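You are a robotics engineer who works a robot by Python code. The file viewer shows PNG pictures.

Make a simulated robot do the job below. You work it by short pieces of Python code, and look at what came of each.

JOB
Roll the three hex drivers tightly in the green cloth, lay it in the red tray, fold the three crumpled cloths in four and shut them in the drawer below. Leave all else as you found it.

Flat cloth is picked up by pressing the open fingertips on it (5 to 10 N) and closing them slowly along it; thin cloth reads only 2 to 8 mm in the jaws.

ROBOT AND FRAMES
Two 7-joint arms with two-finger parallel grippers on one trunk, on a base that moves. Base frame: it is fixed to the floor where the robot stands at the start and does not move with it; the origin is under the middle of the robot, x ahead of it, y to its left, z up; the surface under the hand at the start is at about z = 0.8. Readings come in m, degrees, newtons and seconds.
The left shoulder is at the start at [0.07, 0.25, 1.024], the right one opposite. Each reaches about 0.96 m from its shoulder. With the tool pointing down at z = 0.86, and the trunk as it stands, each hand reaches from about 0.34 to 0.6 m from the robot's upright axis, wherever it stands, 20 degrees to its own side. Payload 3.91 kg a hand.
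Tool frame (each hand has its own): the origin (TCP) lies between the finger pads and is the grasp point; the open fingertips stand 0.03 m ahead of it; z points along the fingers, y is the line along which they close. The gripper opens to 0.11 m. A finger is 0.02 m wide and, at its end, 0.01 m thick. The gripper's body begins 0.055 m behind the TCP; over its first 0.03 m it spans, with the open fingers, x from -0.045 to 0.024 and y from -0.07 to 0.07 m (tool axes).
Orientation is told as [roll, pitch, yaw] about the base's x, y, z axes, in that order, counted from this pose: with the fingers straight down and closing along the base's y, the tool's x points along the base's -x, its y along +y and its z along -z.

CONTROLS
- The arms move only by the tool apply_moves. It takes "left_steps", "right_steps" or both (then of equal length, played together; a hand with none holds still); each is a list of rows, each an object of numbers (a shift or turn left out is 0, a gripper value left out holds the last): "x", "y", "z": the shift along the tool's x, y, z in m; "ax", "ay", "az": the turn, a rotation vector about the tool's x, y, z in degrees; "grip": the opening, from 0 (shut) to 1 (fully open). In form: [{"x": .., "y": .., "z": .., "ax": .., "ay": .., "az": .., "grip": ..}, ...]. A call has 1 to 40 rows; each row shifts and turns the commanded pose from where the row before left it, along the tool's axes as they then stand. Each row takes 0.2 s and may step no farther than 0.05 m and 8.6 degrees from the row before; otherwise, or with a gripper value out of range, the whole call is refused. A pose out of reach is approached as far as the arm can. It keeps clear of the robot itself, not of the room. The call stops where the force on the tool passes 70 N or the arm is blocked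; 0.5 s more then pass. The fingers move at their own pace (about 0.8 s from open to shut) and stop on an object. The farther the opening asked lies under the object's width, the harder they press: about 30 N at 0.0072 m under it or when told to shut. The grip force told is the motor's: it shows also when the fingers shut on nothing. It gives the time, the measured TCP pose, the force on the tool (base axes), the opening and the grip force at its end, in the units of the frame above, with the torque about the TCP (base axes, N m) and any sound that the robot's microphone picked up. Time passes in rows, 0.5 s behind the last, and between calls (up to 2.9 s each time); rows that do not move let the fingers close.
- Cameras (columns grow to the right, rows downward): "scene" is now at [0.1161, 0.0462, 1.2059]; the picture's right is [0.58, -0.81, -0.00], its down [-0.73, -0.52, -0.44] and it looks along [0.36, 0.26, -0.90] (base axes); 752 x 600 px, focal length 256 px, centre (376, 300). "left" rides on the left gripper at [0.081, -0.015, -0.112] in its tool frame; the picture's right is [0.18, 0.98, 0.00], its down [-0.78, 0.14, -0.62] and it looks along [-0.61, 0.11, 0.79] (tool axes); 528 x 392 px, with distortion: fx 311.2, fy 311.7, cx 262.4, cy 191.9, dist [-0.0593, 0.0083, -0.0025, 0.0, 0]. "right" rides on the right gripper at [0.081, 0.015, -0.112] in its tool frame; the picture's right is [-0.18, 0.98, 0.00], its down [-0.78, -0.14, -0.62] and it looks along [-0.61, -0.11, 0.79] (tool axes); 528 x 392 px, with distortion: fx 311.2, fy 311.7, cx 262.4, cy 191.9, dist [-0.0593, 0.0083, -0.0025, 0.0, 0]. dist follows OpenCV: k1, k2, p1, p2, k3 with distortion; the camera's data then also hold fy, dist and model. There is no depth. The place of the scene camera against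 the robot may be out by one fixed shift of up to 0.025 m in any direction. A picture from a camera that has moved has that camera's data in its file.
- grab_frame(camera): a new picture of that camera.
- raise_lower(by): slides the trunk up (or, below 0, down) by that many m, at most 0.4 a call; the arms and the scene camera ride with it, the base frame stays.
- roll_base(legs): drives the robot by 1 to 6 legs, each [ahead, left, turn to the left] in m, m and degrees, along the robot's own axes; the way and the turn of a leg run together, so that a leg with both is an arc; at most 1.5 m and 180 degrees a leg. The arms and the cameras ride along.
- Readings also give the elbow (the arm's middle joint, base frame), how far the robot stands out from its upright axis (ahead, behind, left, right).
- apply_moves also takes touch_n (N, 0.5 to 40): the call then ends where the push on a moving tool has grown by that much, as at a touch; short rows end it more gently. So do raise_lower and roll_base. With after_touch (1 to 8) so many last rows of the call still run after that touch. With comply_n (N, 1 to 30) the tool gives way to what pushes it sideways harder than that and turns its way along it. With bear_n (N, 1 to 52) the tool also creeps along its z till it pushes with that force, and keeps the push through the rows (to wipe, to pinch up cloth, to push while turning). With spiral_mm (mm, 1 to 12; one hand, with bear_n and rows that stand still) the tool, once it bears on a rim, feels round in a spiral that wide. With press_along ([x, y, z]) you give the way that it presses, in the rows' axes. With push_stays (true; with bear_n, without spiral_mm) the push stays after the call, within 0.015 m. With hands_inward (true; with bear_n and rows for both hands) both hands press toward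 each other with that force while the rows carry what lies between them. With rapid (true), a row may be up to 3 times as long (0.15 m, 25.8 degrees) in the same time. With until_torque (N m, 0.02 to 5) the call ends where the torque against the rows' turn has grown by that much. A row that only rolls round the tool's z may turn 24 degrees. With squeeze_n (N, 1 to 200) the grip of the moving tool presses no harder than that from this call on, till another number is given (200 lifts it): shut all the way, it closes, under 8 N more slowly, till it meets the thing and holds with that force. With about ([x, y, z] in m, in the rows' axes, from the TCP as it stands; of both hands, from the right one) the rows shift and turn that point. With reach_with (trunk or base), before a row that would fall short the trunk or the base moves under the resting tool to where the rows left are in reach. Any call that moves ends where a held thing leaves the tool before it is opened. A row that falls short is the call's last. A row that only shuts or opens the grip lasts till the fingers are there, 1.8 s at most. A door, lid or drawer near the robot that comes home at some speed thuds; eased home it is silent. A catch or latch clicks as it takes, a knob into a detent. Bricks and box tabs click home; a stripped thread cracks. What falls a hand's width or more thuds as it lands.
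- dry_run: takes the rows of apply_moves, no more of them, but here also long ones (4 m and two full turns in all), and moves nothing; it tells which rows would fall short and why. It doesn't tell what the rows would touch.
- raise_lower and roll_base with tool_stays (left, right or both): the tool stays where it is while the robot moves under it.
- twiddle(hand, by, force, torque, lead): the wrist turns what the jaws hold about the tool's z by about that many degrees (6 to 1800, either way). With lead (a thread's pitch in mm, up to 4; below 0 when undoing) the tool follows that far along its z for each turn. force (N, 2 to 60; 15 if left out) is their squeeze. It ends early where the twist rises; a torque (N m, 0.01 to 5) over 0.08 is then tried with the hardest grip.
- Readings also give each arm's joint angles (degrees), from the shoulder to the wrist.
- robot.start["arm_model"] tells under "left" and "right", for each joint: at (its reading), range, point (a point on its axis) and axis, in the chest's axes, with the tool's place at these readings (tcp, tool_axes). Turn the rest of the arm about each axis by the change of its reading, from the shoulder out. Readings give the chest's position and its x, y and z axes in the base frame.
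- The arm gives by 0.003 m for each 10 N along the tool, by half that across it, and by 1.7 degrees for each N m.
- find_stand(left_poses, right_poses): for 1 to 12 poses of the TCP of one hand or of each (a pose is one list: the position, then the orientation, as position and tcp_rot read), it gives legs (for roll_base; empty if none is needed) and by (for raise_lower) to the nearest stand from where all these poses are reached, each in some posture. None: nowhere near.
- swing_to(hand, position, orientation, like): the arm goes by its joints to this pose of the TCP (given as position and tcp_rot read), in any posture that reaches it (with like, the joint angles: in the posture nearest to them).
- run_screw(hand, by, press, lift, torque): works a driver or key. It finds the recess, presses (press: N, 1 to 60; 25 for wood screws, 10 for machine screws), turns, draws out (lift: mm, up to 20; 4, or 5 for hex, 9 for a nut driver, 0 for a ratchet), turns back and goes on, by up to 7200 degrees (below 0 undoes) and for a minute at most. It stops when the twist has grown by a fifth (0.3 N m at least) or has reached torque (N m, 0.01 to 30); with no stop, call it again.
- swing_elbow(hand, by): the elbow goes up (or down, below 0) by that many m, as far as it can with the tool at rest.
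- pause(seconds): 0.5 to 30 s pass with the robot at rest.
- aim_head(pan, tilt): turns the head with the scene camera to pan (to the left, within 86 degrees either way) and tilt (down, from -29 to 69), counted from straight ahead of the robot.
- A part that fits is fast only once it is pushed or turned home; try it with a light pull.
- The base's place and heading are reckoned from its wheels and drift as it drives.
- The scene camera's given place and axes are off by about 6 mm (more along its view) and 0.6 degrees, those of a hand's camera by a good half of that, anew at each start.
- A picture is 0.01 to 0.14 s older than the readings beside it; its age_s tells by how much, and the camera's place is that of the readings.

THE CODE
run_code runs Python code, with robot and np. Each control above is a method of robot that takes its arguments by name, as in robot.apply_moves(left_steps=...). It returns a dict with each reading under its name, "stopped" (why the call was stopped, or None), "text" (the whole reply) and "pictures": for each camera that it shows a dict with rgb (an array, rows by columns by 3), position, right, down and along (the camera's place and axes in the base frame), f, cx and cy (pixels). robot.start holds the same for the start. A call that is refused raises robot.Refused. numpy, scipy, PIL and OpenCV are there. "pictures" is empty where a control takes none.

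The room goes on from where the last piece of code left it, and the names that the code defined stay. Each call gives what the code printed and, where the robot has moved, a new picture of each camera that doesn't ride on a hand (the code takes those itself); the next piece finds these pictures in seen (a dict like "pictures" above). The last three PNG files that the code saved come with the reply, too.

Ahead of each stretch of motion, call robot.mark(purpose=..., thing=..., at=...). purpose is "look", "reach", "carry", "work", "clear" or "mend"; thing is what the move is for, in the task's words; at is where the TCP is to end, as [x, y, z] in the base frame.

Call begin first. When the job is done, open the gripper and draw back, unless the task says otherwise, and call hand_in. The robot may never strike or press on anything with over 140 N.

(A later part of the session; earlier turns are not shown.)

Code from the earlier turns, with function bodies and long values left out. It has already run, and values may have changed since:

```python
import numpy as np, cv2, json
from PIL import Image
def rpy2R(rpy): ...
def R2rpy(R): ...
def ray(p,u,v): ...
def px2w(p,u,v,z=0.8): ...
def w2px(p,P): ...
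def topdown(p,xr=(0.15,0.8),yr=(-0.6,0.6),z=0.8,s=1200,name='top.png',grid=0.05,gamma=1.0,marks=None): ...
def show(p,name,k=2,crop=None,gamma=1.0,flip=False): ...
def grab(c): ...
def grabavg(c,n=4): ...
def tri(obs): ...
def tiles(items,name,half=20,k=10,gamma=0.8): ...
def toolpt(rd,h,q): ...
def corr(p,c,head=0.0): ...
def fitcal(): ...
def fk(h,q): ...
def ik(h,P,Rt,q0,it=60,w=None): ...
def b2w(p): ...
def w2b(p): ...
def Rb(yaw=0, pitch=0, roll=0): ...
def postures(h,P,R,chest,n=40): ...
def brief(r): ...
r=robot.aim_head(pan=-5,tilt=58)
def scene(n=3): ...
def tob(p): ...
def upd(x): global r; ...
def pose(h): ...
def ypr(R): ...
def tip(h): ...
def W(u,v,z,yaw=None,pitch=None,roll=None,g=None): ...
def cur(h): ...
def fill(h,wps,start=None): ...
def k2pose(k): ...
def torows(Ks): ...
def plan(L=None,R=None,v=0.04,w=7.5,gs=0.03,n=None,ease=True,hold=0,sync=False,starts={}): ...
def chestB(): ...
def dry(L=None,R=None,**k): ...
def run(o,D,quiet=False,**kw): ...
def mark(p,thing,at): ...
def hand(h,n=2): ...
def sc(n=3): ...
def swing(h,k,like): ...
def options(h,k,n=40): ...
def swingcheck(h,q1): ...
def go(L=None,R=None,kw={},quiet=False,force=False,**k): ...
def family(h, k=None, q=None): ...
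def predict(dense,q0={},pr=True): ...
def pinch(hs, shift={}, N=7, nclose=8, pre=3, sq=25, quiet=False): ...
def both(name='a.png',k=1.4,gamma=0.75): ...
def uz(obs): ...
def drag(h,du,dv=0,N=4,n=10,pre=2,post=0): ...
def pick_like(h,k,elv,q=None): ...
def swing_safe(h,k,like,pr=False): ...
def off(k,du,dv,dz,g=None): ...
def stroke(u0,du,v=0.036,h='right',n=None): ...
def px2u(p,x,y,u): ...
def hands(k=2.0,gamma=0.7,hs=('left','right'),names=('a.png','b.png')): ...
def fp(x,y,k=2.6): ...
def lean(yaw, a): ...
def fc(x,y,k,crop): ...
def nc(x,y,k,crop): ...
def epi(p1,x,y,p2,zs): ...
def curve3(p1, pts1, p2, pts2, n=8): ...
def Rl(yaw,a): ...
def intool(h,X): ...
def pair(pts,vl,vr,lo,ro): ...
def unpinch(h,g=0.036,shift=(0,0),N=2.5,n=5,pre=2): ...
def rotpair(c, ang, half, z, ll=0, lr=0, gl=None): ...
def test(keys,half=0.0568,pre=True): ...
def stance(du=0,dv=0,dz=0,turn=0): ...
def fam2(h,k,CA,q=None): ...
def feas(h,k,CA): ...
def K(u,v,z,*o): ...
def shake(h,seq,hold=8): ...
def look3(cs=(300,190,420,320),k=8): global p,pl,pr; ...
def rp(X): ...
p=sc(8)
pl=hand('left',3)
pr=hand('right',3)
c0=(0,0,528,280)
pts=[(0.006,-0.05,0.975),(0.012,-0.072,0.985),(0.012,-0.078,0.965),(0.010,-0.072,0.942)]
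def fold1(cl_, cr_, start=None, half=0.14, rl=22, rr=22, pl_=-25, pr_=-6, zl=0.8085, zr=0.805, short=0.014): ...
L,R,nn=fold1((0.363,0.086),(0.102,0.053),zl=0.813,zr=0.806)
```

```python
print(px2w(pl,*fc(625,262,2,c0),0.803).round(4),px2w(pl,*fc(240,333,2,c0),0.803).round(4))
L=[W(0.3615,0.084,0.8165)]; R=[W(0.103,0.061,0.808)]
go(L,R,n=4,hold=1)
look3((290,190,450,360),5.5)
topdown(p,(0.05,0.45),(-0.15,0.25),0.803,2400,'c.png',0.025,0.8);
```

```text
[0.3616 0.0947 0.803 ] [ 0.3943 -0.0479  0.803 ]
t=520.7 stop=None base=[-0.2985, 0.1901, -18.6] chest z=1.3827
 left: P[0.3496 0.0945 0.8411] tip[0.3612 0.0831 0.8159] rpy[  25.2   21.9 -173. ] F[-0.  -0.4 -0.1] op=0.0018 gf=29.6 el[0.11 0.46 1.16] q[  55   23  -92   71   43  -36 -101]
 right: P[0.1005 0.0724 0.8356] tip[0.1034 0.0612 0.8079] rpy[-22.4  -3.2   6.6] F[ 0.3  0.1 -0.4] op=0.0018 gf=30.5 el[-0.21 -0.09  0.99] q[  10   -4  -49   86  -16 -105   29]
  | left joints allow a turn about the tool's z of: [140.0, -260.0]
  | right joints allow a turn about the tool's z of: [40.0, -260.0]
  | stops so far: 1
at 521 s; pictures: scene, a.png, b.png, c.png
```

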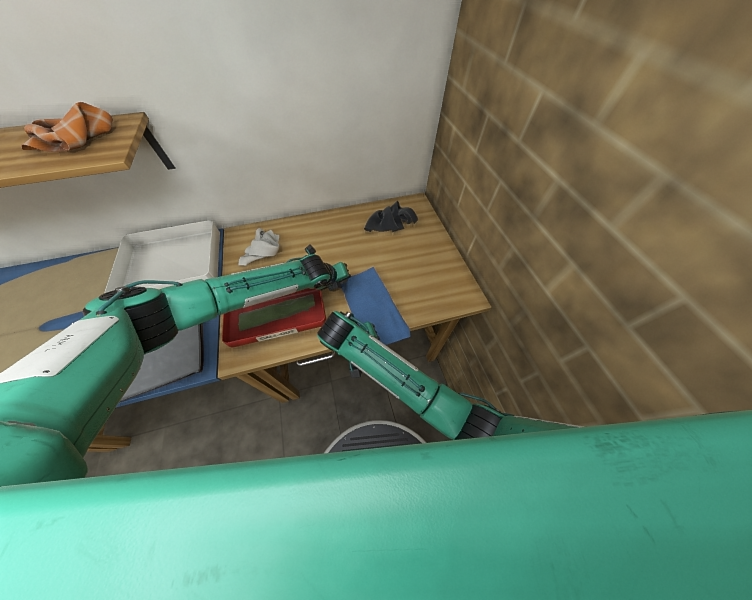

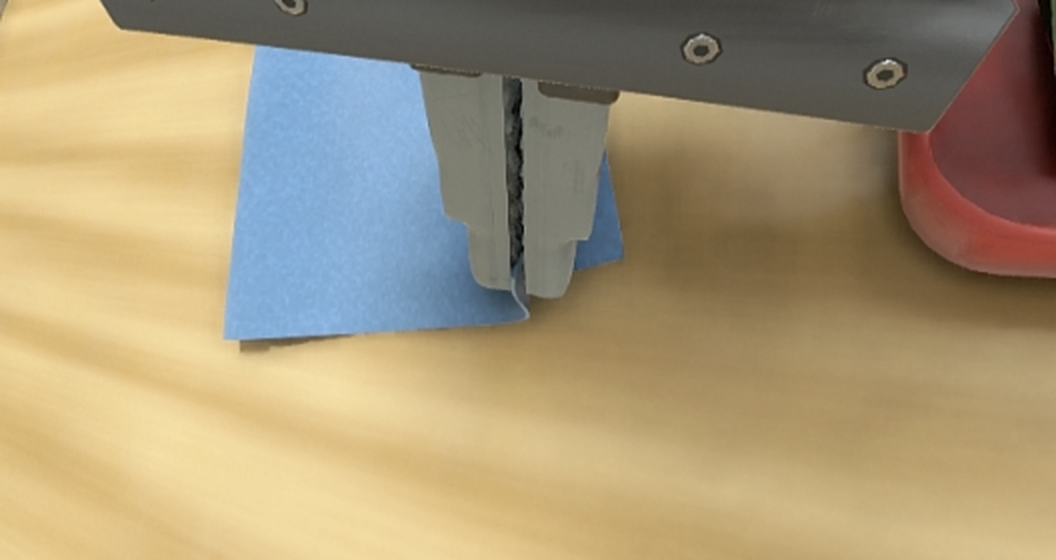

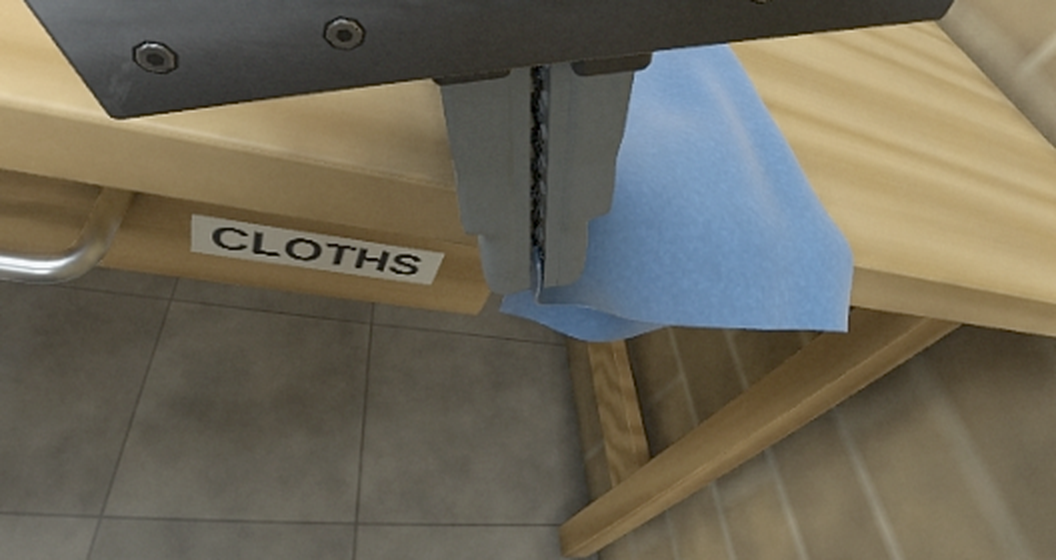

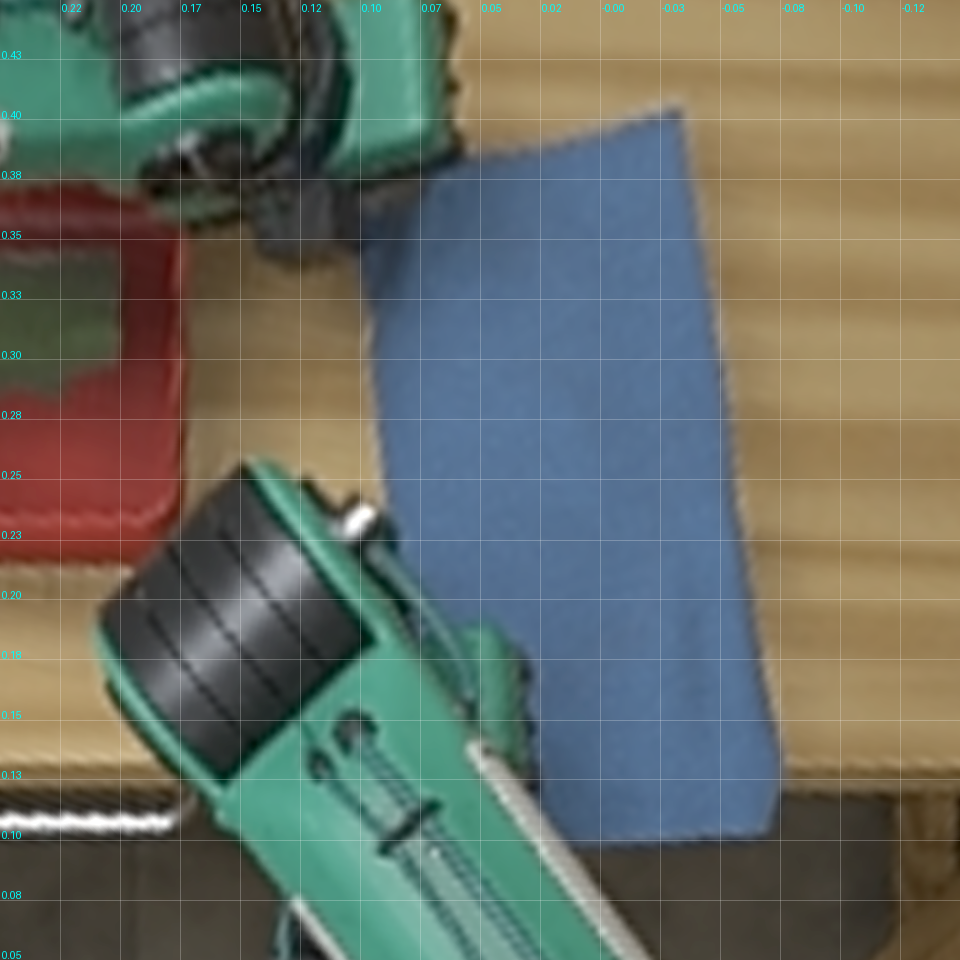

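```python
pr_h=pr; p_h=p
L=[W(0.3605,0.089,0.817,g=0.012),W(0.358,0.106,0.822,g=0.02),W(0.35,0.112,0.86,None,-25,-15,0.03),W(0.31,0.14,0.93,-150,-30,-10,0.035)]
R=[W(0.1025,0.066,0.808,g=0.014),W(0.10,0.085,0.812,g=0.024),W(0.085,0.08,0.84,12,-12,-15,0.035),W(0.055,0.02,0.87,35,-28,-5,0.045)]
dry(L,R,sync=True,v=0.025,gs=0.007)
mark('clear','blue cloth',[0.31,0.14,0.93])
go(L,R,sync=True,v=0.025,gs=0.007,hold=1,kw=dict(squeeze_n=200))
look3((290,190,450,360),5.5)
topdown(p,(0.05,0.45),(-0.15,0.35),0.803,2200,'c.png',0.025,0.8);
```

```text
11 rows: every row is in reach
 model left err 0.0002 elbow v 0.46 0.53 zmin 1.16 j6 66 end [0.11 0.53 1.19] [ 55.  34. -85. 100.  30. -66. -67.]
 model right err 0.0 elbow v -0.24 -0.07 zmin 0.99 j6 105 end [-0.29 -0.24  1.  ] [  3.  19. -56. 117. -10. -88.  14.]
  shelf distance 0.37
t=523.6 stop=None base=[-0.2985, 0.1901, -18.6] chest z=1.3832
 left: P[0.294  0.1445 0.9555] tip[0.3089 0.1395 0.9299] rpy[  23.9   21.3 -148.1] F[-0.3 -0.6  0.1] op=0.033 gf=0.1 el[0.1  0.53 1.19] q[ 55  34 -85 100  29 -66 -66]
 right: P[0.0403 0.0227 0.8967] tip[0.0544 0.02   0.8704] rpy[-20.9 -20.   37.4] F[ 0.6 -0.4 -0.3] op=0.0453 gf=0.1 el[-0.29 -0.24  1.  ] q[  4  20 -56 118 -11 -88  14]
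  | left joints allow a turn about the tool's z of: [150.0, -250.0]
  | right joints allow a turn about the tool's z of: [110.0, -270.0]
  | stops so far: 1
at 524 s; pictures: scene, a.png, b.png, c.png
```

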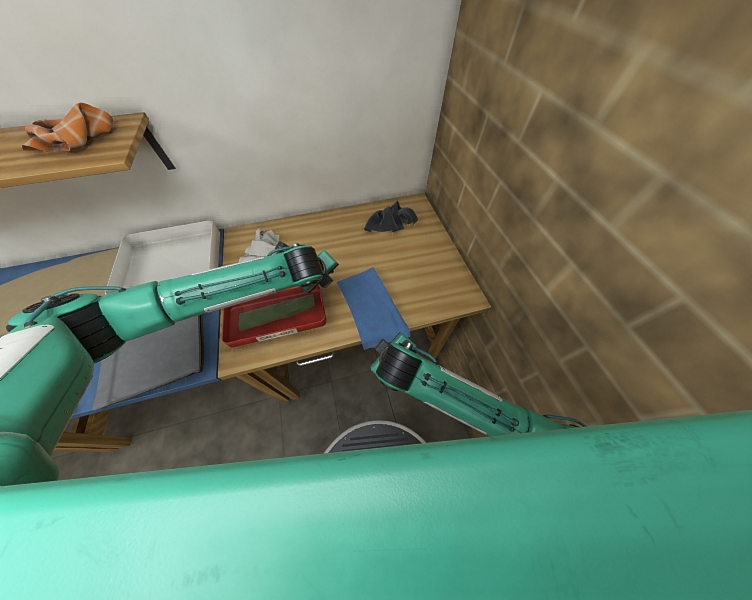

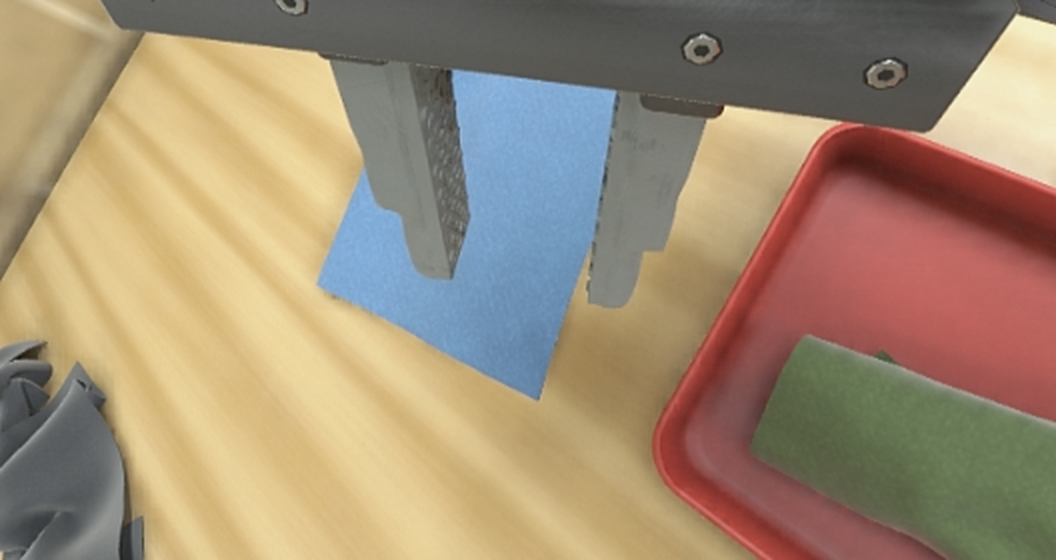

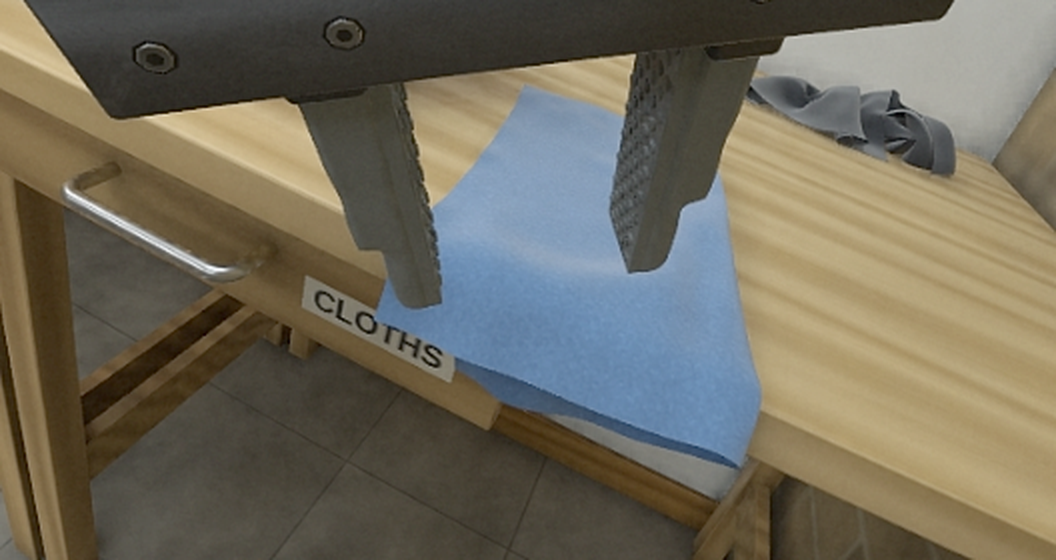

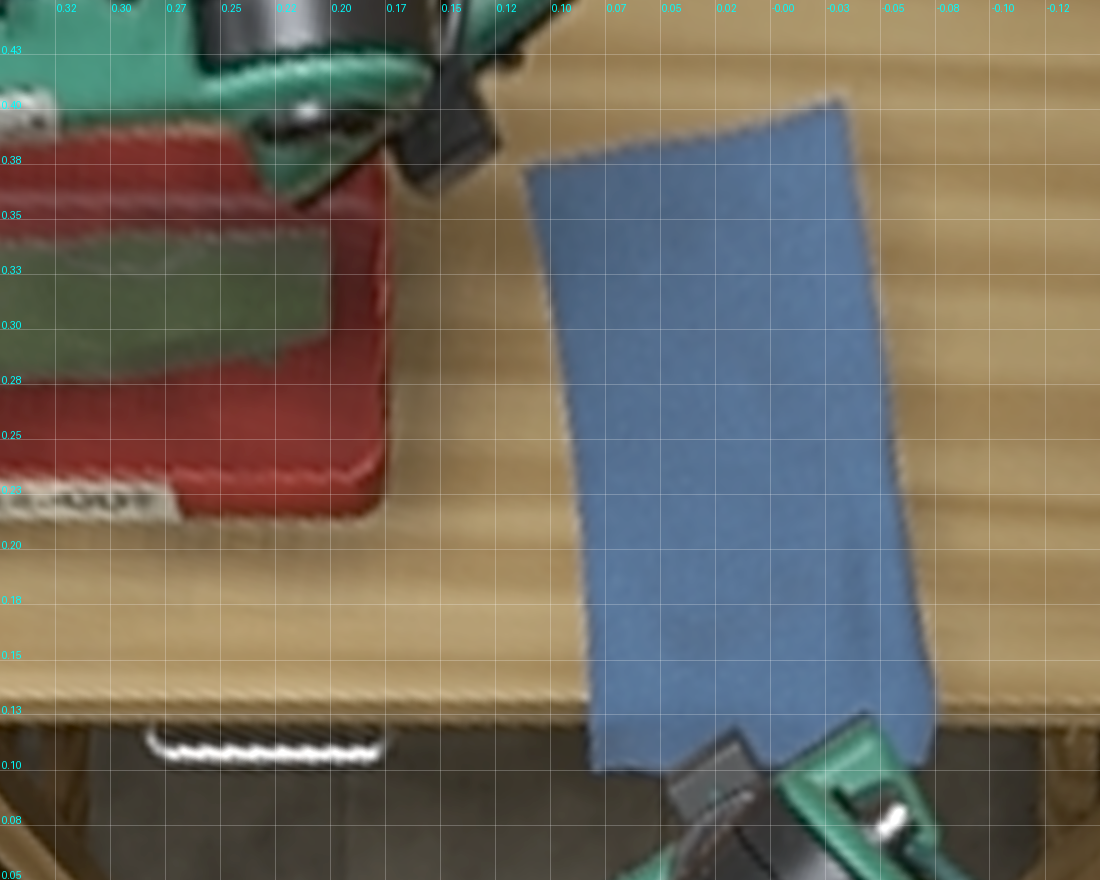

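```python
cr=(360,120,528,220); show(pr,'b.png',k=6,gamma=0.7,flip=True,crop=cr); cs=(285,345,345,375); show(p,'c.png',k=16,crop=cs,gamma=0.8)
print('label TR',tri([(pr_h,*fc(444,253,2,c0)),(pr,*fc(456,358,2,c0))]))
print('label BL',tri([(pr_h,*fc(192,250,2,c0)),(pr,*fc(305,303,2,c0))]))
print('front BR',tri([(pr_h,*fc(482,315,2,c0)),(pr,*fc(488,430,2,c0))]))
print('bend',tri([(pr_h,*fc(72,268,2,c0)),(pr,*fc(222,274,2,c0))]))
```

```text
label TR (array([0.16953062, 0.06102372, 0.71467556]), [array([ 1.4, -2.7]), array([-1.6,  1.8])])
label BL (array([0.16814216, 0.16035242, 0.69734011]), [array([-0.2,  0.3]), array([ 0.2, -0.1])])
front BR (array([0.1662903 , 0.03099825, 0.67733697]), [array([ 0.6, -1.2]), array([-0.8,  0.9])])
bend (array([0.13200049, 0.18831035, 0.72791547]), [array([ 1.1, -1.1]), array([-0.8,  0.4])])
at 524 s; pictures: b.png, c.png
```

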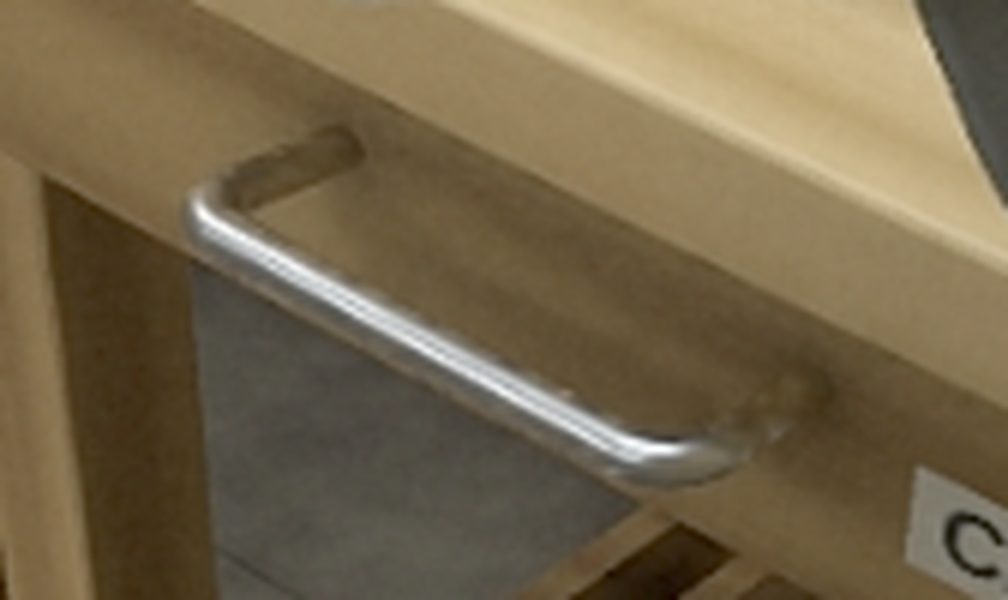

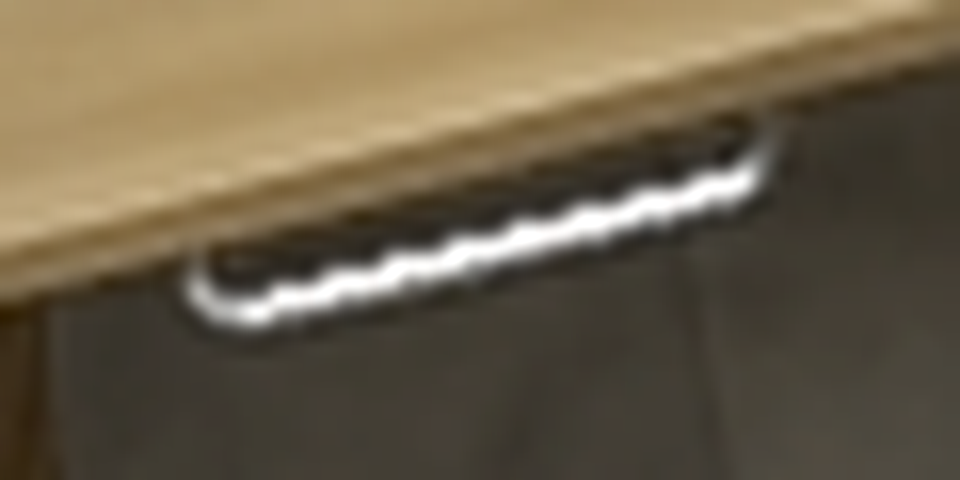

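```python
print(tri([(pr,*fc(205,213,6,cr)),(p,*nc(225,312,16,cs))]),tri([(pr,*fc(645,462,6,cr)),(p,*nc(745,187,16,cs))]))
print('feet',px2u(pr,*fc(345,145,6,cr),0.168).round(4),px2u(pr,*fc(805,395,6,cr),0.168).round(4))
print('underside',px2u(pr,*fc(600,215,6,cr),0.131).round(4),'top',px2u(pr,*fc(700,110,6,cr),0.131).round(4),'front bottom',px2u(pr,*fc(45,180,6,cr),0.168).round(4))
print('overhang',tri([(pr,*fc(377,320,2,c0)),(p,*w2px(p,np.array([0.099,0.081,0.803])))]),tri([(pr,*fc(739,468,2,c0)),(p,*w2px(p,np.array([0.102,-0.069,0.803])))]))
L=[W(0.20,0.20,0.93,-120,-40,-8,0.036),W(0.085,0.235,0.84,-92,-55,0),W(0.075,0.24,0.755,-90,-68,0)]
R=[W(0.045,-0.03,0.855,65,-42,0),W(0.045,-0.05,0.835,90,-55,0)]
dry(L,R);
for q,e in family('right',[0.125,-0.058,0.795,90,-62,0,0.04],[10,15,-50,100,0,-60,-20]): print(e.round(2),q.round())
```

```text
(array([0.12882303, 0.29112955, 0.73589001]), [array([-4. ,  1.4]), array([-0.3,  1.3])]) (array([0.12798614, 0.18607864, 0.73266902]), [array([-3.4,  1.2]), array([-0.4,  1. ])])
feet [0.168  0.309  0.7252] [0.168  0.1888 0.7212]
underside [0.131  0.2048 0.7723] top [0.131  0.1855 0.8009] front bottom [0.168  0.4078 0.6723]
overhang (array([0.10707005, 0.08171921, 0.77565447]), [array([-3.6,  0.8]), array([-0.5,  0.8])]) (array([ 0.10924762, -0.07264002,  0.78430591]), [array([-1.6, -0.7]), array([-0.4,  0.1])])
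13 rows: every row is in reach
 model left err 0.0 elbow v 0.53 0.6 zmin 1.04 j6 85 end [-0.12  0.55  1.04] [  9.  31. -88.  91. -58. -81.  28.]
 model right err 0.0001 elbow v -0.36 -0.24 zmin 1.0 j6 88 end [-0.31 -0.36  1.07] [  6.  40. -73. 113. -40. -59.  -5.]
 GUARD ['right elbow at wall']
  shelf distance 0.389
[-0.42 -0.03  1.01] [ -23.   -9.   -6.   97.    8.  -14. -110.]
[-0.42 -0.04  1.01] [ -23.   -7.   -8.   97.    2.  -14. -103.]
[-0.42 -0.05  1.01] [-22.  -5. -10.  97.  -4. -14. -95.]
[-0.42 -0.06  1.01] [-22.  -3. -11.  97. -10. -14. -87.]
[-0.42 -0.08  1.  ] [-22.  -2. -13.  97. -16. -15. -80.]
[-0.42 -0.09  1.  ] [-21.   0. -15.  97. -21. -15. -72.]
[-0.42 -0.1   1.  ] [-21.   2. -17.  97. -27. -16. -64.]
[-0.42 -0.12  1.  ] [-20.   5. -19.  97. -32. -18. -57.]
[-0.42 -0.14  1.  ] [-19.   7. -22.  97. -37. -19. -49.]
[-0.41 -0.16  1.  ] [-18.  10. -25.  97. -41. -21. -42.]
[-0.4  -0.18  1.  ] [-16.  13. -29.  97. -45. -24. -34.]
[-0.39 -0.2   1.  ] [-14.  17. -33.  97. -48. -27. -27.]
[-0.38 -0.23  1.01] [-11.  20. -38.  97. -50. -30. -21.]
[-0.36 -0.25  1.01] [ -8.  23. -44.  97. -51. -34. -15.]
[-0.34 -0.27  1.02] [ -4.  27. -49.  97. -51. -38. -10.]
[-0.32 -0.3   1.03] [ -0.  29. -56.  97. -51. -42.  -5.]
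[-0.3  -0.31  1.03] [  4.  32. -62.  97. -50. -45.  -1.]
[-0.28 -0.33  1.04] [  9.  33. -69.  97. -49. -49.   3.]
[-0.25 -0.34  1.05] [ 14.  35. -76.  97. -48. -52.   7.]
[-0.23 -0.35  1.06] [ 19.  35. -82.  97. -46. -56.  11.]
[-0.21 -0.35  1.07] [ 24.  36. -89.  97. -45. -59.  15.]
[-0.18 -0.36  1.09] [ 29.  36. -96.  97. -43. -62.  18.]
[-0.16 -0.36  1.1 ] [  34.   35. -103.   97.  -41.  -65.   22.]
[-0.13 -0.36  1.11] [  39.   34. -110.   97.  -39.  -68.   26.]
[-0.11 -0.35  1.12] [  43.   32. -117.   97.  -36.  -71.   30.]
[-0.08 -0.34  1.14] [  48.   30. -123.   97.  -34.  -73.   34.]
[-0.06 -0.33  1.15] [  52.   27. -130.   97.  -31.  -76.   38.]
[-0.03 -0.32  1.16] [  56.   24. -136.   97.  -28.  -78.   43.]
[-0.01 -0.3   1.18] [  59.   20. -142.   97.  -24.  -81.   48.]
at 524 s; pictures: scene
```

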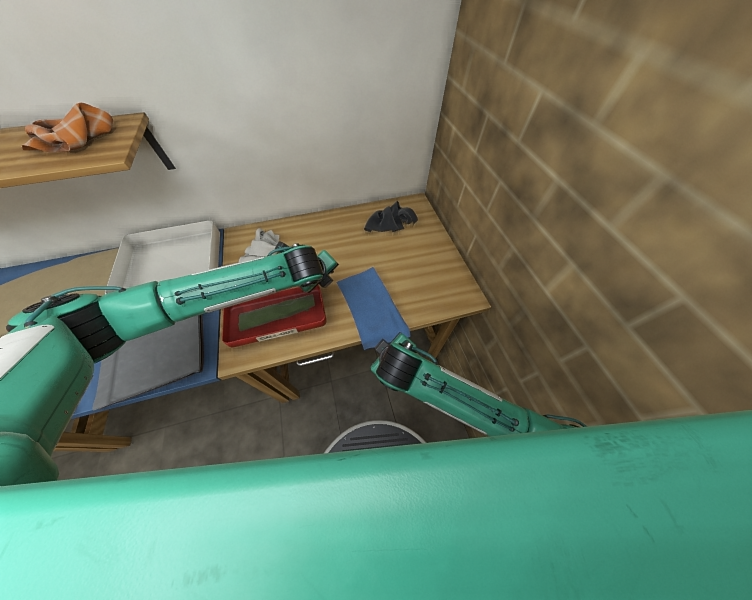

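```python
L=[W(0.19,0.20,0.93,-120,-40,-8,0.03),W(0.085,0.235,0.84,-92,-55,0),W(0.082,0.243,0.748,-90,-68,0)]
o,D=dry(L,None)
mark('reach','drawer handle',[0.147,0.243,0.72])
go(L,None,v=0.035,hold=1)
pl=hand('left',3); show(pl,'a.png',k=2.2,gamma=0.7,crop=(0,0,528,392))
Image.open('a.png').rotate(-90,expand=True).save('a.png')
```

```text
13 rows: every row is in reach
 model left err 0.0 elbow v 0.53 0.6 zmin 1.04 j6 85 end [-0.12  0.55  1.04] [ 10.  31. -88.  89. -57. -80.  29.]
  shelf distance 0.389
t=527.4 stop=None base=[-0.2985, 0.1901, -18.6] chest z=1.3832
 left: P[0.0545 0.2432 0.7595] tip[0.0822 0.2431 0.7481] rpy[ 67.7  -0.1 -90. ] F[-0.4 -0.8  0.1] op=0.03 gf=0.0 el[-0.11  0.55  1.04] q[ 11  31 -89  90 -56 -81  30]
 right: P[0.0402 0.0227 0.8967] tip[0.0543 0.0199 0.8703] rpy[-20.9 -19.9  37.3] F[ 0.3 -0.6 -0.2] op=0.0453 gf=0.0 el[-0.29 -0.24  1.  ] q[  4  20 -56 118 -11 -88  14]
  | left joints allow a turn about the tool's z of: [230.0, -150.0]
  | stops so far: 1
at 527 s; pictures: scene, a.png
```

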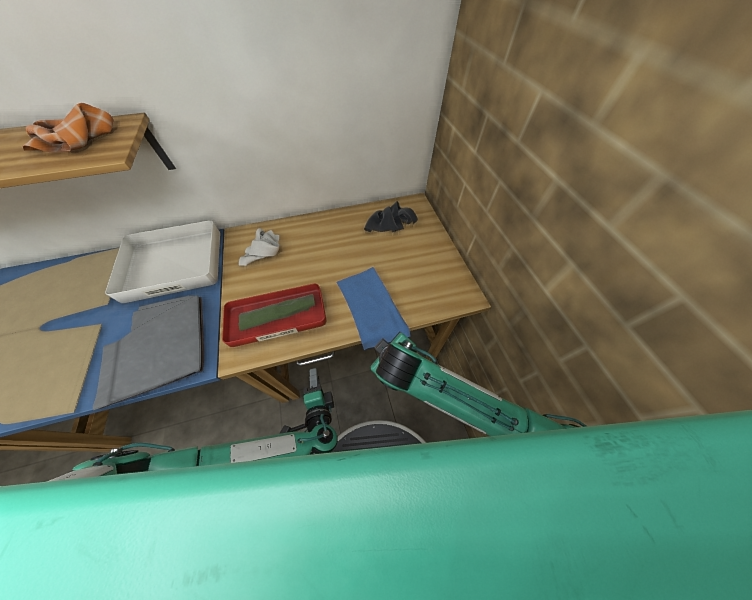

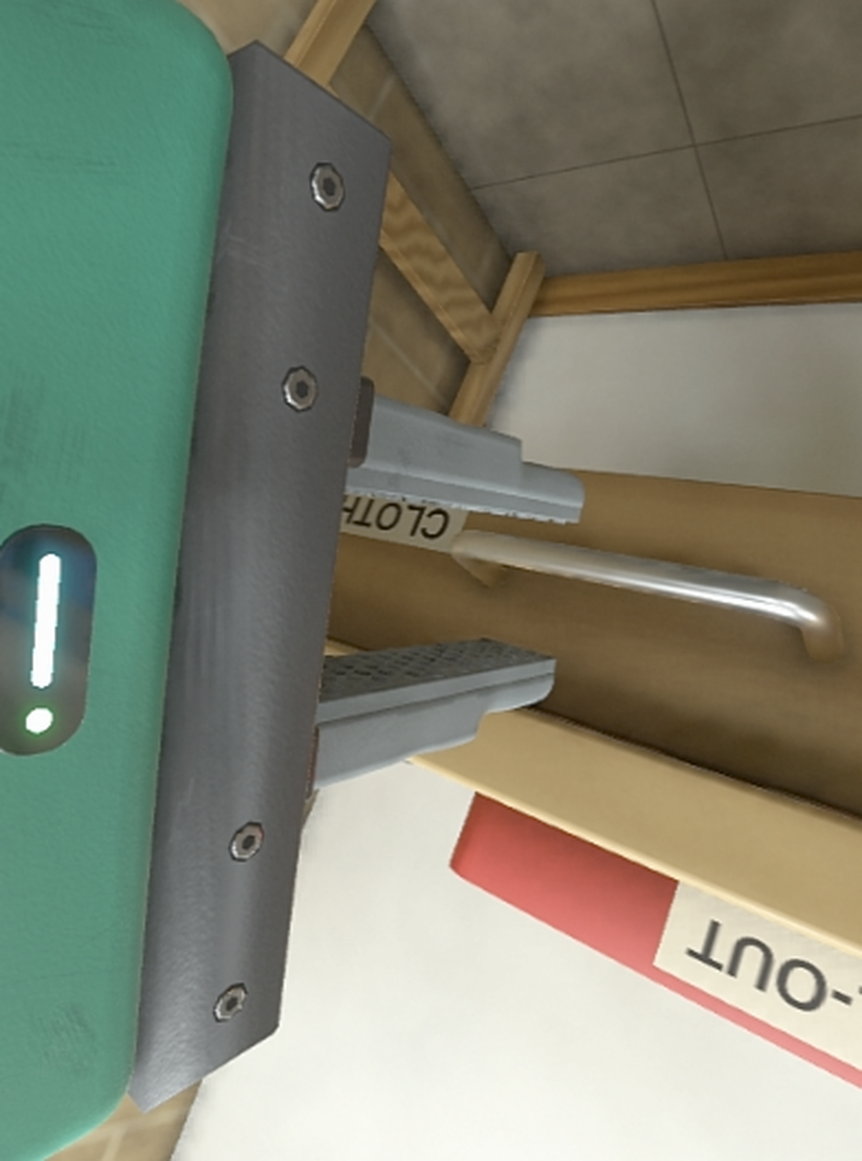

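```python
def rr_(X,Y,k=2.2): return Y/k,392-X/k
for a in [(475,546),(640,574),(795,604)]: print(px2u(pl,*rr_(*a),0.130).round(4))
print('feet',px2u(pl,*rr_(822,645),0.168).round(4),px2u(pl,*rr_(490,575),0.168).round(4),'underside',px2u(pl,*rr_(700,765),0.131).round(4),'front bottom',px2u(pl,*rr_(700,482),0.168).round(4))
bar=np.array([0.130,0.243,0.7245])
def onbar(du,pitch,g=None,depth=0.017):
    z=Rb(-90,pitch,0)[:,2]; return W(*(bar+[du,0,0]+depth*z),-90,pitch,0,g)
Lp=[onbar(0,-69,0.03),onbar(-0.05,-68),onbar(-0.15,-52),onbar(-0.27,-33)]
dry(Lp,None,v=0.02);
```

```text
[0.13   0.1881 0.7277]
[0.13   0.248  0.7267]
[0.13   0.2907 0.7269]
feet [0.168  0.2941 0.7254] [0.168  0.1724 0.7261] underside [0.131  0.2795 0.774 ] front bottom [0.168  0.2427 0.6756]
19 rows: every row is in reach
 model left err 0.0001 elbow v 0.53 0.58 zmin 1.03 j6 81 end [-0.18  0.58  1.04] [ -1.  33. -91. 104. -34. -80.  21.]
  shelf distance 0.619
at 527 s; pictures: scene
```

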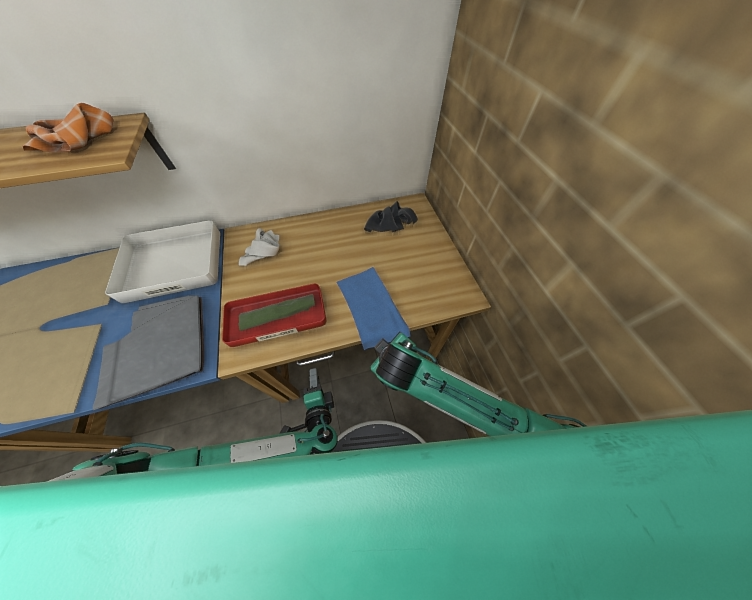

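```python
bar=np.array([0.130,0.239,0.727])
go([onbar(0,-69,0.03)],None,v=0.022,quiet=True)
print(r['left_contact_force'])
go([onbar(0,-69,0.0)],None,n=2,hold=2,kw=dict(squeeze_n=200))
mark('work','drawer',[0.1,0.239,0.72])
go([onbar(-0.04,-68)],None,v=0.008,hold=1)
pl=hand('left',2); show(pl,'a.png',k=1.8,gamma=0.7); Image.open('a.png').rotate(90,expand=True).save('a.png')
```

```text
[-0.5, -0.5, -0.2]
t=529.8 stop=None base=[-0.2985, 0.1901, -18.6] chest z=1.3832
 left: P[0.1175 0.2386 0.7303] tip[0.1455 0.2386 0.7195] rpy[ 68.9  -0.3 -89.9] F[-0.8 -3.3 -0.4] op=0.0099 gf=29.8 el[-0.09  0.53  1.03] q[ 14  28 -86  79 -56 -74  33]
 right: P[0.0404 0.0224 0.8968] tip[0.0545 0.0197 0.8704] rpy[-20.9 -19.9  37.3] F[ 0.3 -0.8  0. ] op=0.0453 gf=0.0 el[-0.29 -0.24  1.  ] q[  4  20 -56 118 -11 -88  14]
  | left joints allow a turn about the tool's z of: [230.0, -150.0]
  | stops so far: 1
t=531.5 stop=None base=[-0.2985, 0.1901, -18.6] chest z=1.3832
 left: P[0.0837 0.239  0.7307] tip[0.1115 0.2388 0.7195] rpy[ 68.1  -0.4 -90.2] F[ 9.5 -6.9 -5.1] op=0.0099 gf=29.5 el[-0.1   0.53  1.03] q[ 12  28 -88  82 -56 -77  33]
 right: P[0.0407 0.0223 0.8965] tip[0.0548 0.0196 0.8701] rpy[-20.9 -19.9  37.3] F[ 0.5 -0.7 -0.4] op=0.0453 gf=0.0 el[-0.29 -0.24  1.  ] q[  4  20 -56 118 -11 -88  14]
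  | left joints allow a turn about the tool's z of: [230.0, -150.0]
  | stops so far: 1
at 532 s; pictures: scene, a.png
```

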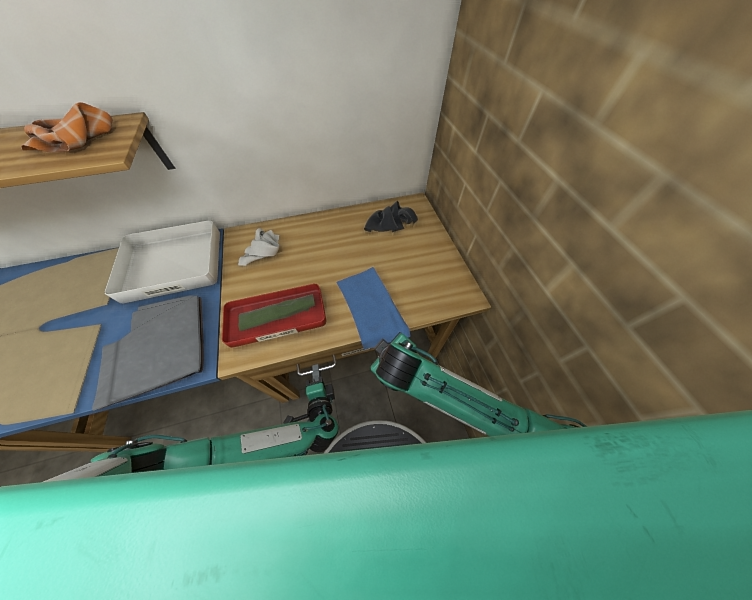

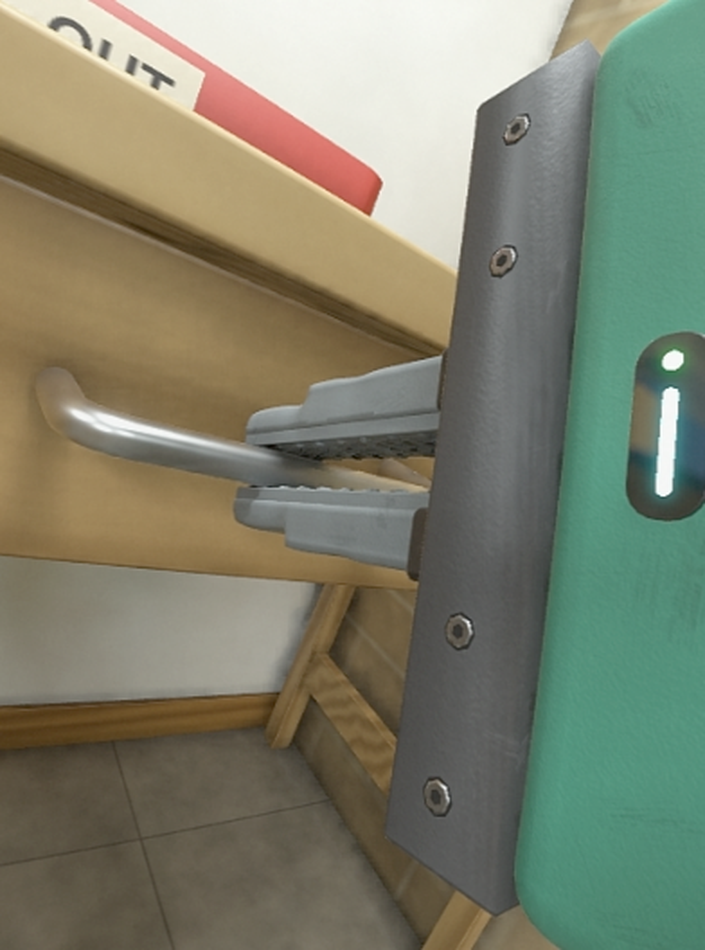

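```python
bar=np.array([0.130,0.2375,0.7255])
mark('work','drawer',[-0.03,0.239,0.72])
go([onbar(-0.08,-63),onbar(-0.17,-49)],None,v=0.016,hold=1)
p=sc(4); show(p,'c.png',k=5,crop=(230,300,430,460),gamma=0.7)
pl=hand('left',2); show(pl,'a.png',k=1.8,gamma=0.7); Image.open('a.png').rotate(90,expand=True).save('a.png')
pr=hand('right',3); show(pr,'b.png',k=2,gamma=0.7,flip=True,crop=c0)
```

```text
t=534.0 stop=None base=[-0.2984, 0.1901, -18.6] chest z=1.383
 left: P[-0.0488  0.2387  0.7371] tip[-0.026   0.2388  0.7177] rpy[ 49.6  -0.1 -89.7] F[ 9.8 -0.4  0.1] op=0.0099 gf=30.5 el[-0.15  0.56  1.03] q[  4  32 -90  97 -45 -80  24]
 right: P[0.0407 0.0228 0.8964] tip[0.0547 0.0201 0.87  ] rpy[-20.9 -19.9  37.3] F[ 0.4 -0.5 -0.5] op=0.0453 gf=0.1 el[-0.29 -0.24  1.  ] q[  4  20 -56 118 -11 -88  14]
  | left joints allow a turn about the tool's z of: [230.0, -180.0]
  | stops so far: 1
at 534 s; pictures: scene, c.png, a.png, b.png
```

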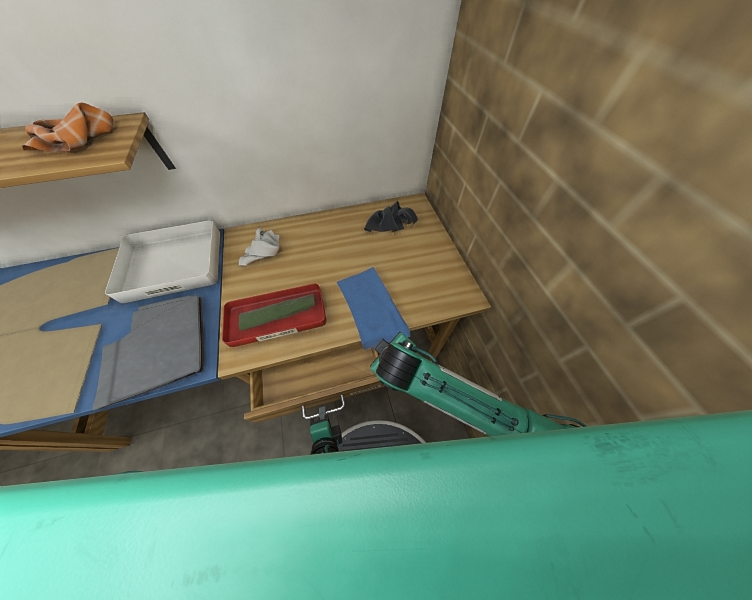

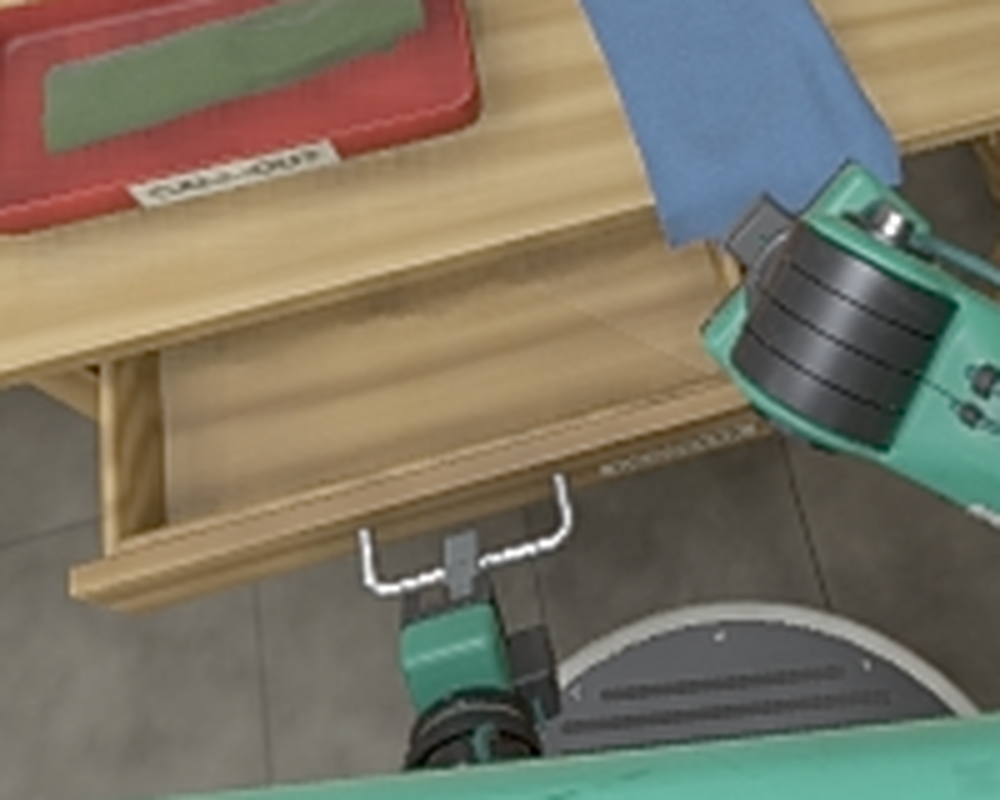

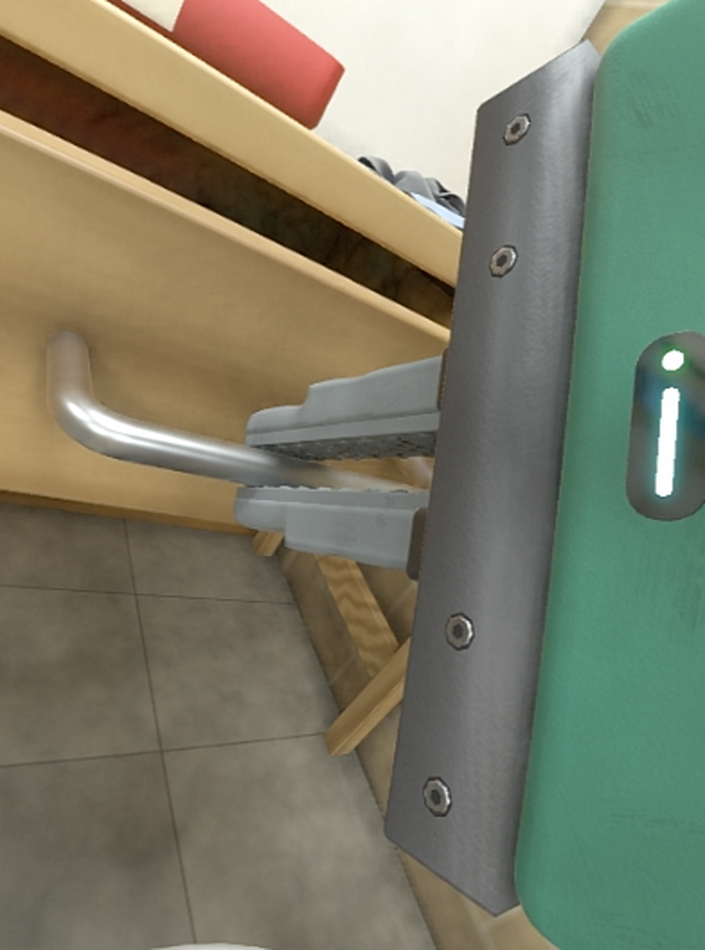

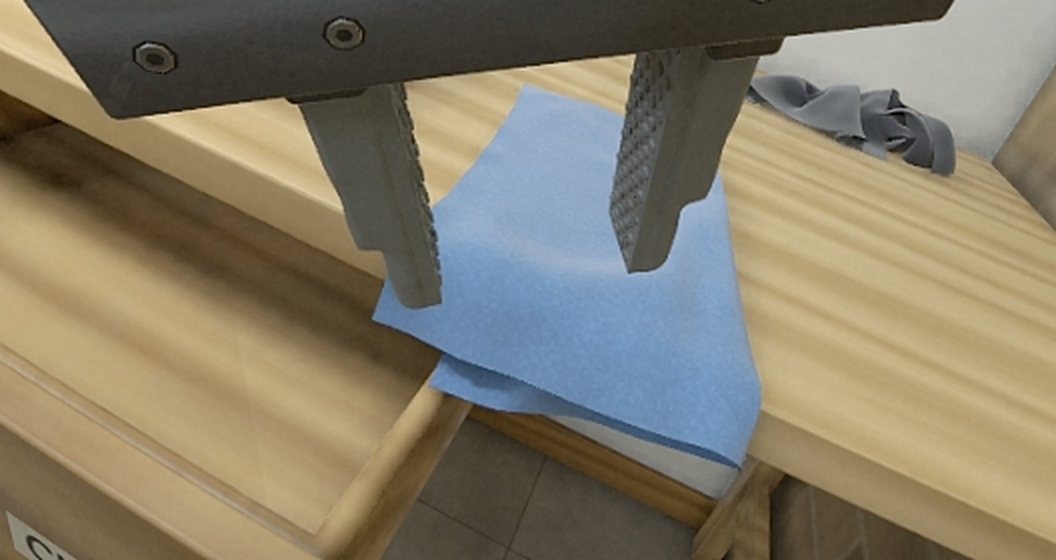

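```python
mark('work','drawer',[-0.135,0.239,0.72])
L=[onbar(-0.225,-40),onbar(-0.275,-32)]
dry(L,None)
go(L,None,v=0.012,kw=dict(touch_n=14))
p=sc(4); show(p,'c.png',k=5,crop=(230,320,430,480),gamma=0.7)
pl=hand('left',2); show(pl,'a.png',k=1.8,gamma=0.7); Image.open('a.png').rotate(90,expand=True).save('a.png')
pr=hand('right',3); show(pr,'b.png',k=2,gamma=0.7,flip=True,crop=c0)
```

```text
5 rows: every row is in reach
 model left err 0.0002 elbow v 0.56 0.57 zmin 1.03 j6 80 end [-0.18  0.57  1.04] [ -1.  33. -91. 104. -33. -80.  20.]
  shelf distance 0.679
t=536.9 stop=stopped in row 6 (left hand): the force on the tool changed by as much as was asked; the commanded pose now lies on the row's line, as far along as the tool got base=[-0.2988, 0.1901, -18.6] chest z=1.383
 left: P[-0.1018  0.2385  0.7401] tip[-0.082   0.2386  0.7175] rpy[ 41.2  -0.2 -89.5] F[-7.4 -2.7 -2.7] op=0.0099 gf=30.0 el[-0.17  0.57  1.03] q[  1  32 -90 101 -40 -81  22]
 right: P[0.0398 0.0224 0.897 ] tip[0.0539 0.0197 0.8707] rpy[-20.9 -20.   37.3] F[ 0.8 -0.4 -0.3] op=0.0453 gf=0.0 el[-0.29 -0.24  1.  ] q[  4  20 -56 118 -11 -88  14]
  | left joints allow a turn about the tool's z of: [230.0, -200.0]
  | stops so far: 1
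  | stopped in row 6 (left hand): the force on the tool changed by as much as was asked; the commanded pose now lies on the row's line, as far along as the tool got
at 537 s; pictures: scene, c.png, a.png, b.png
```

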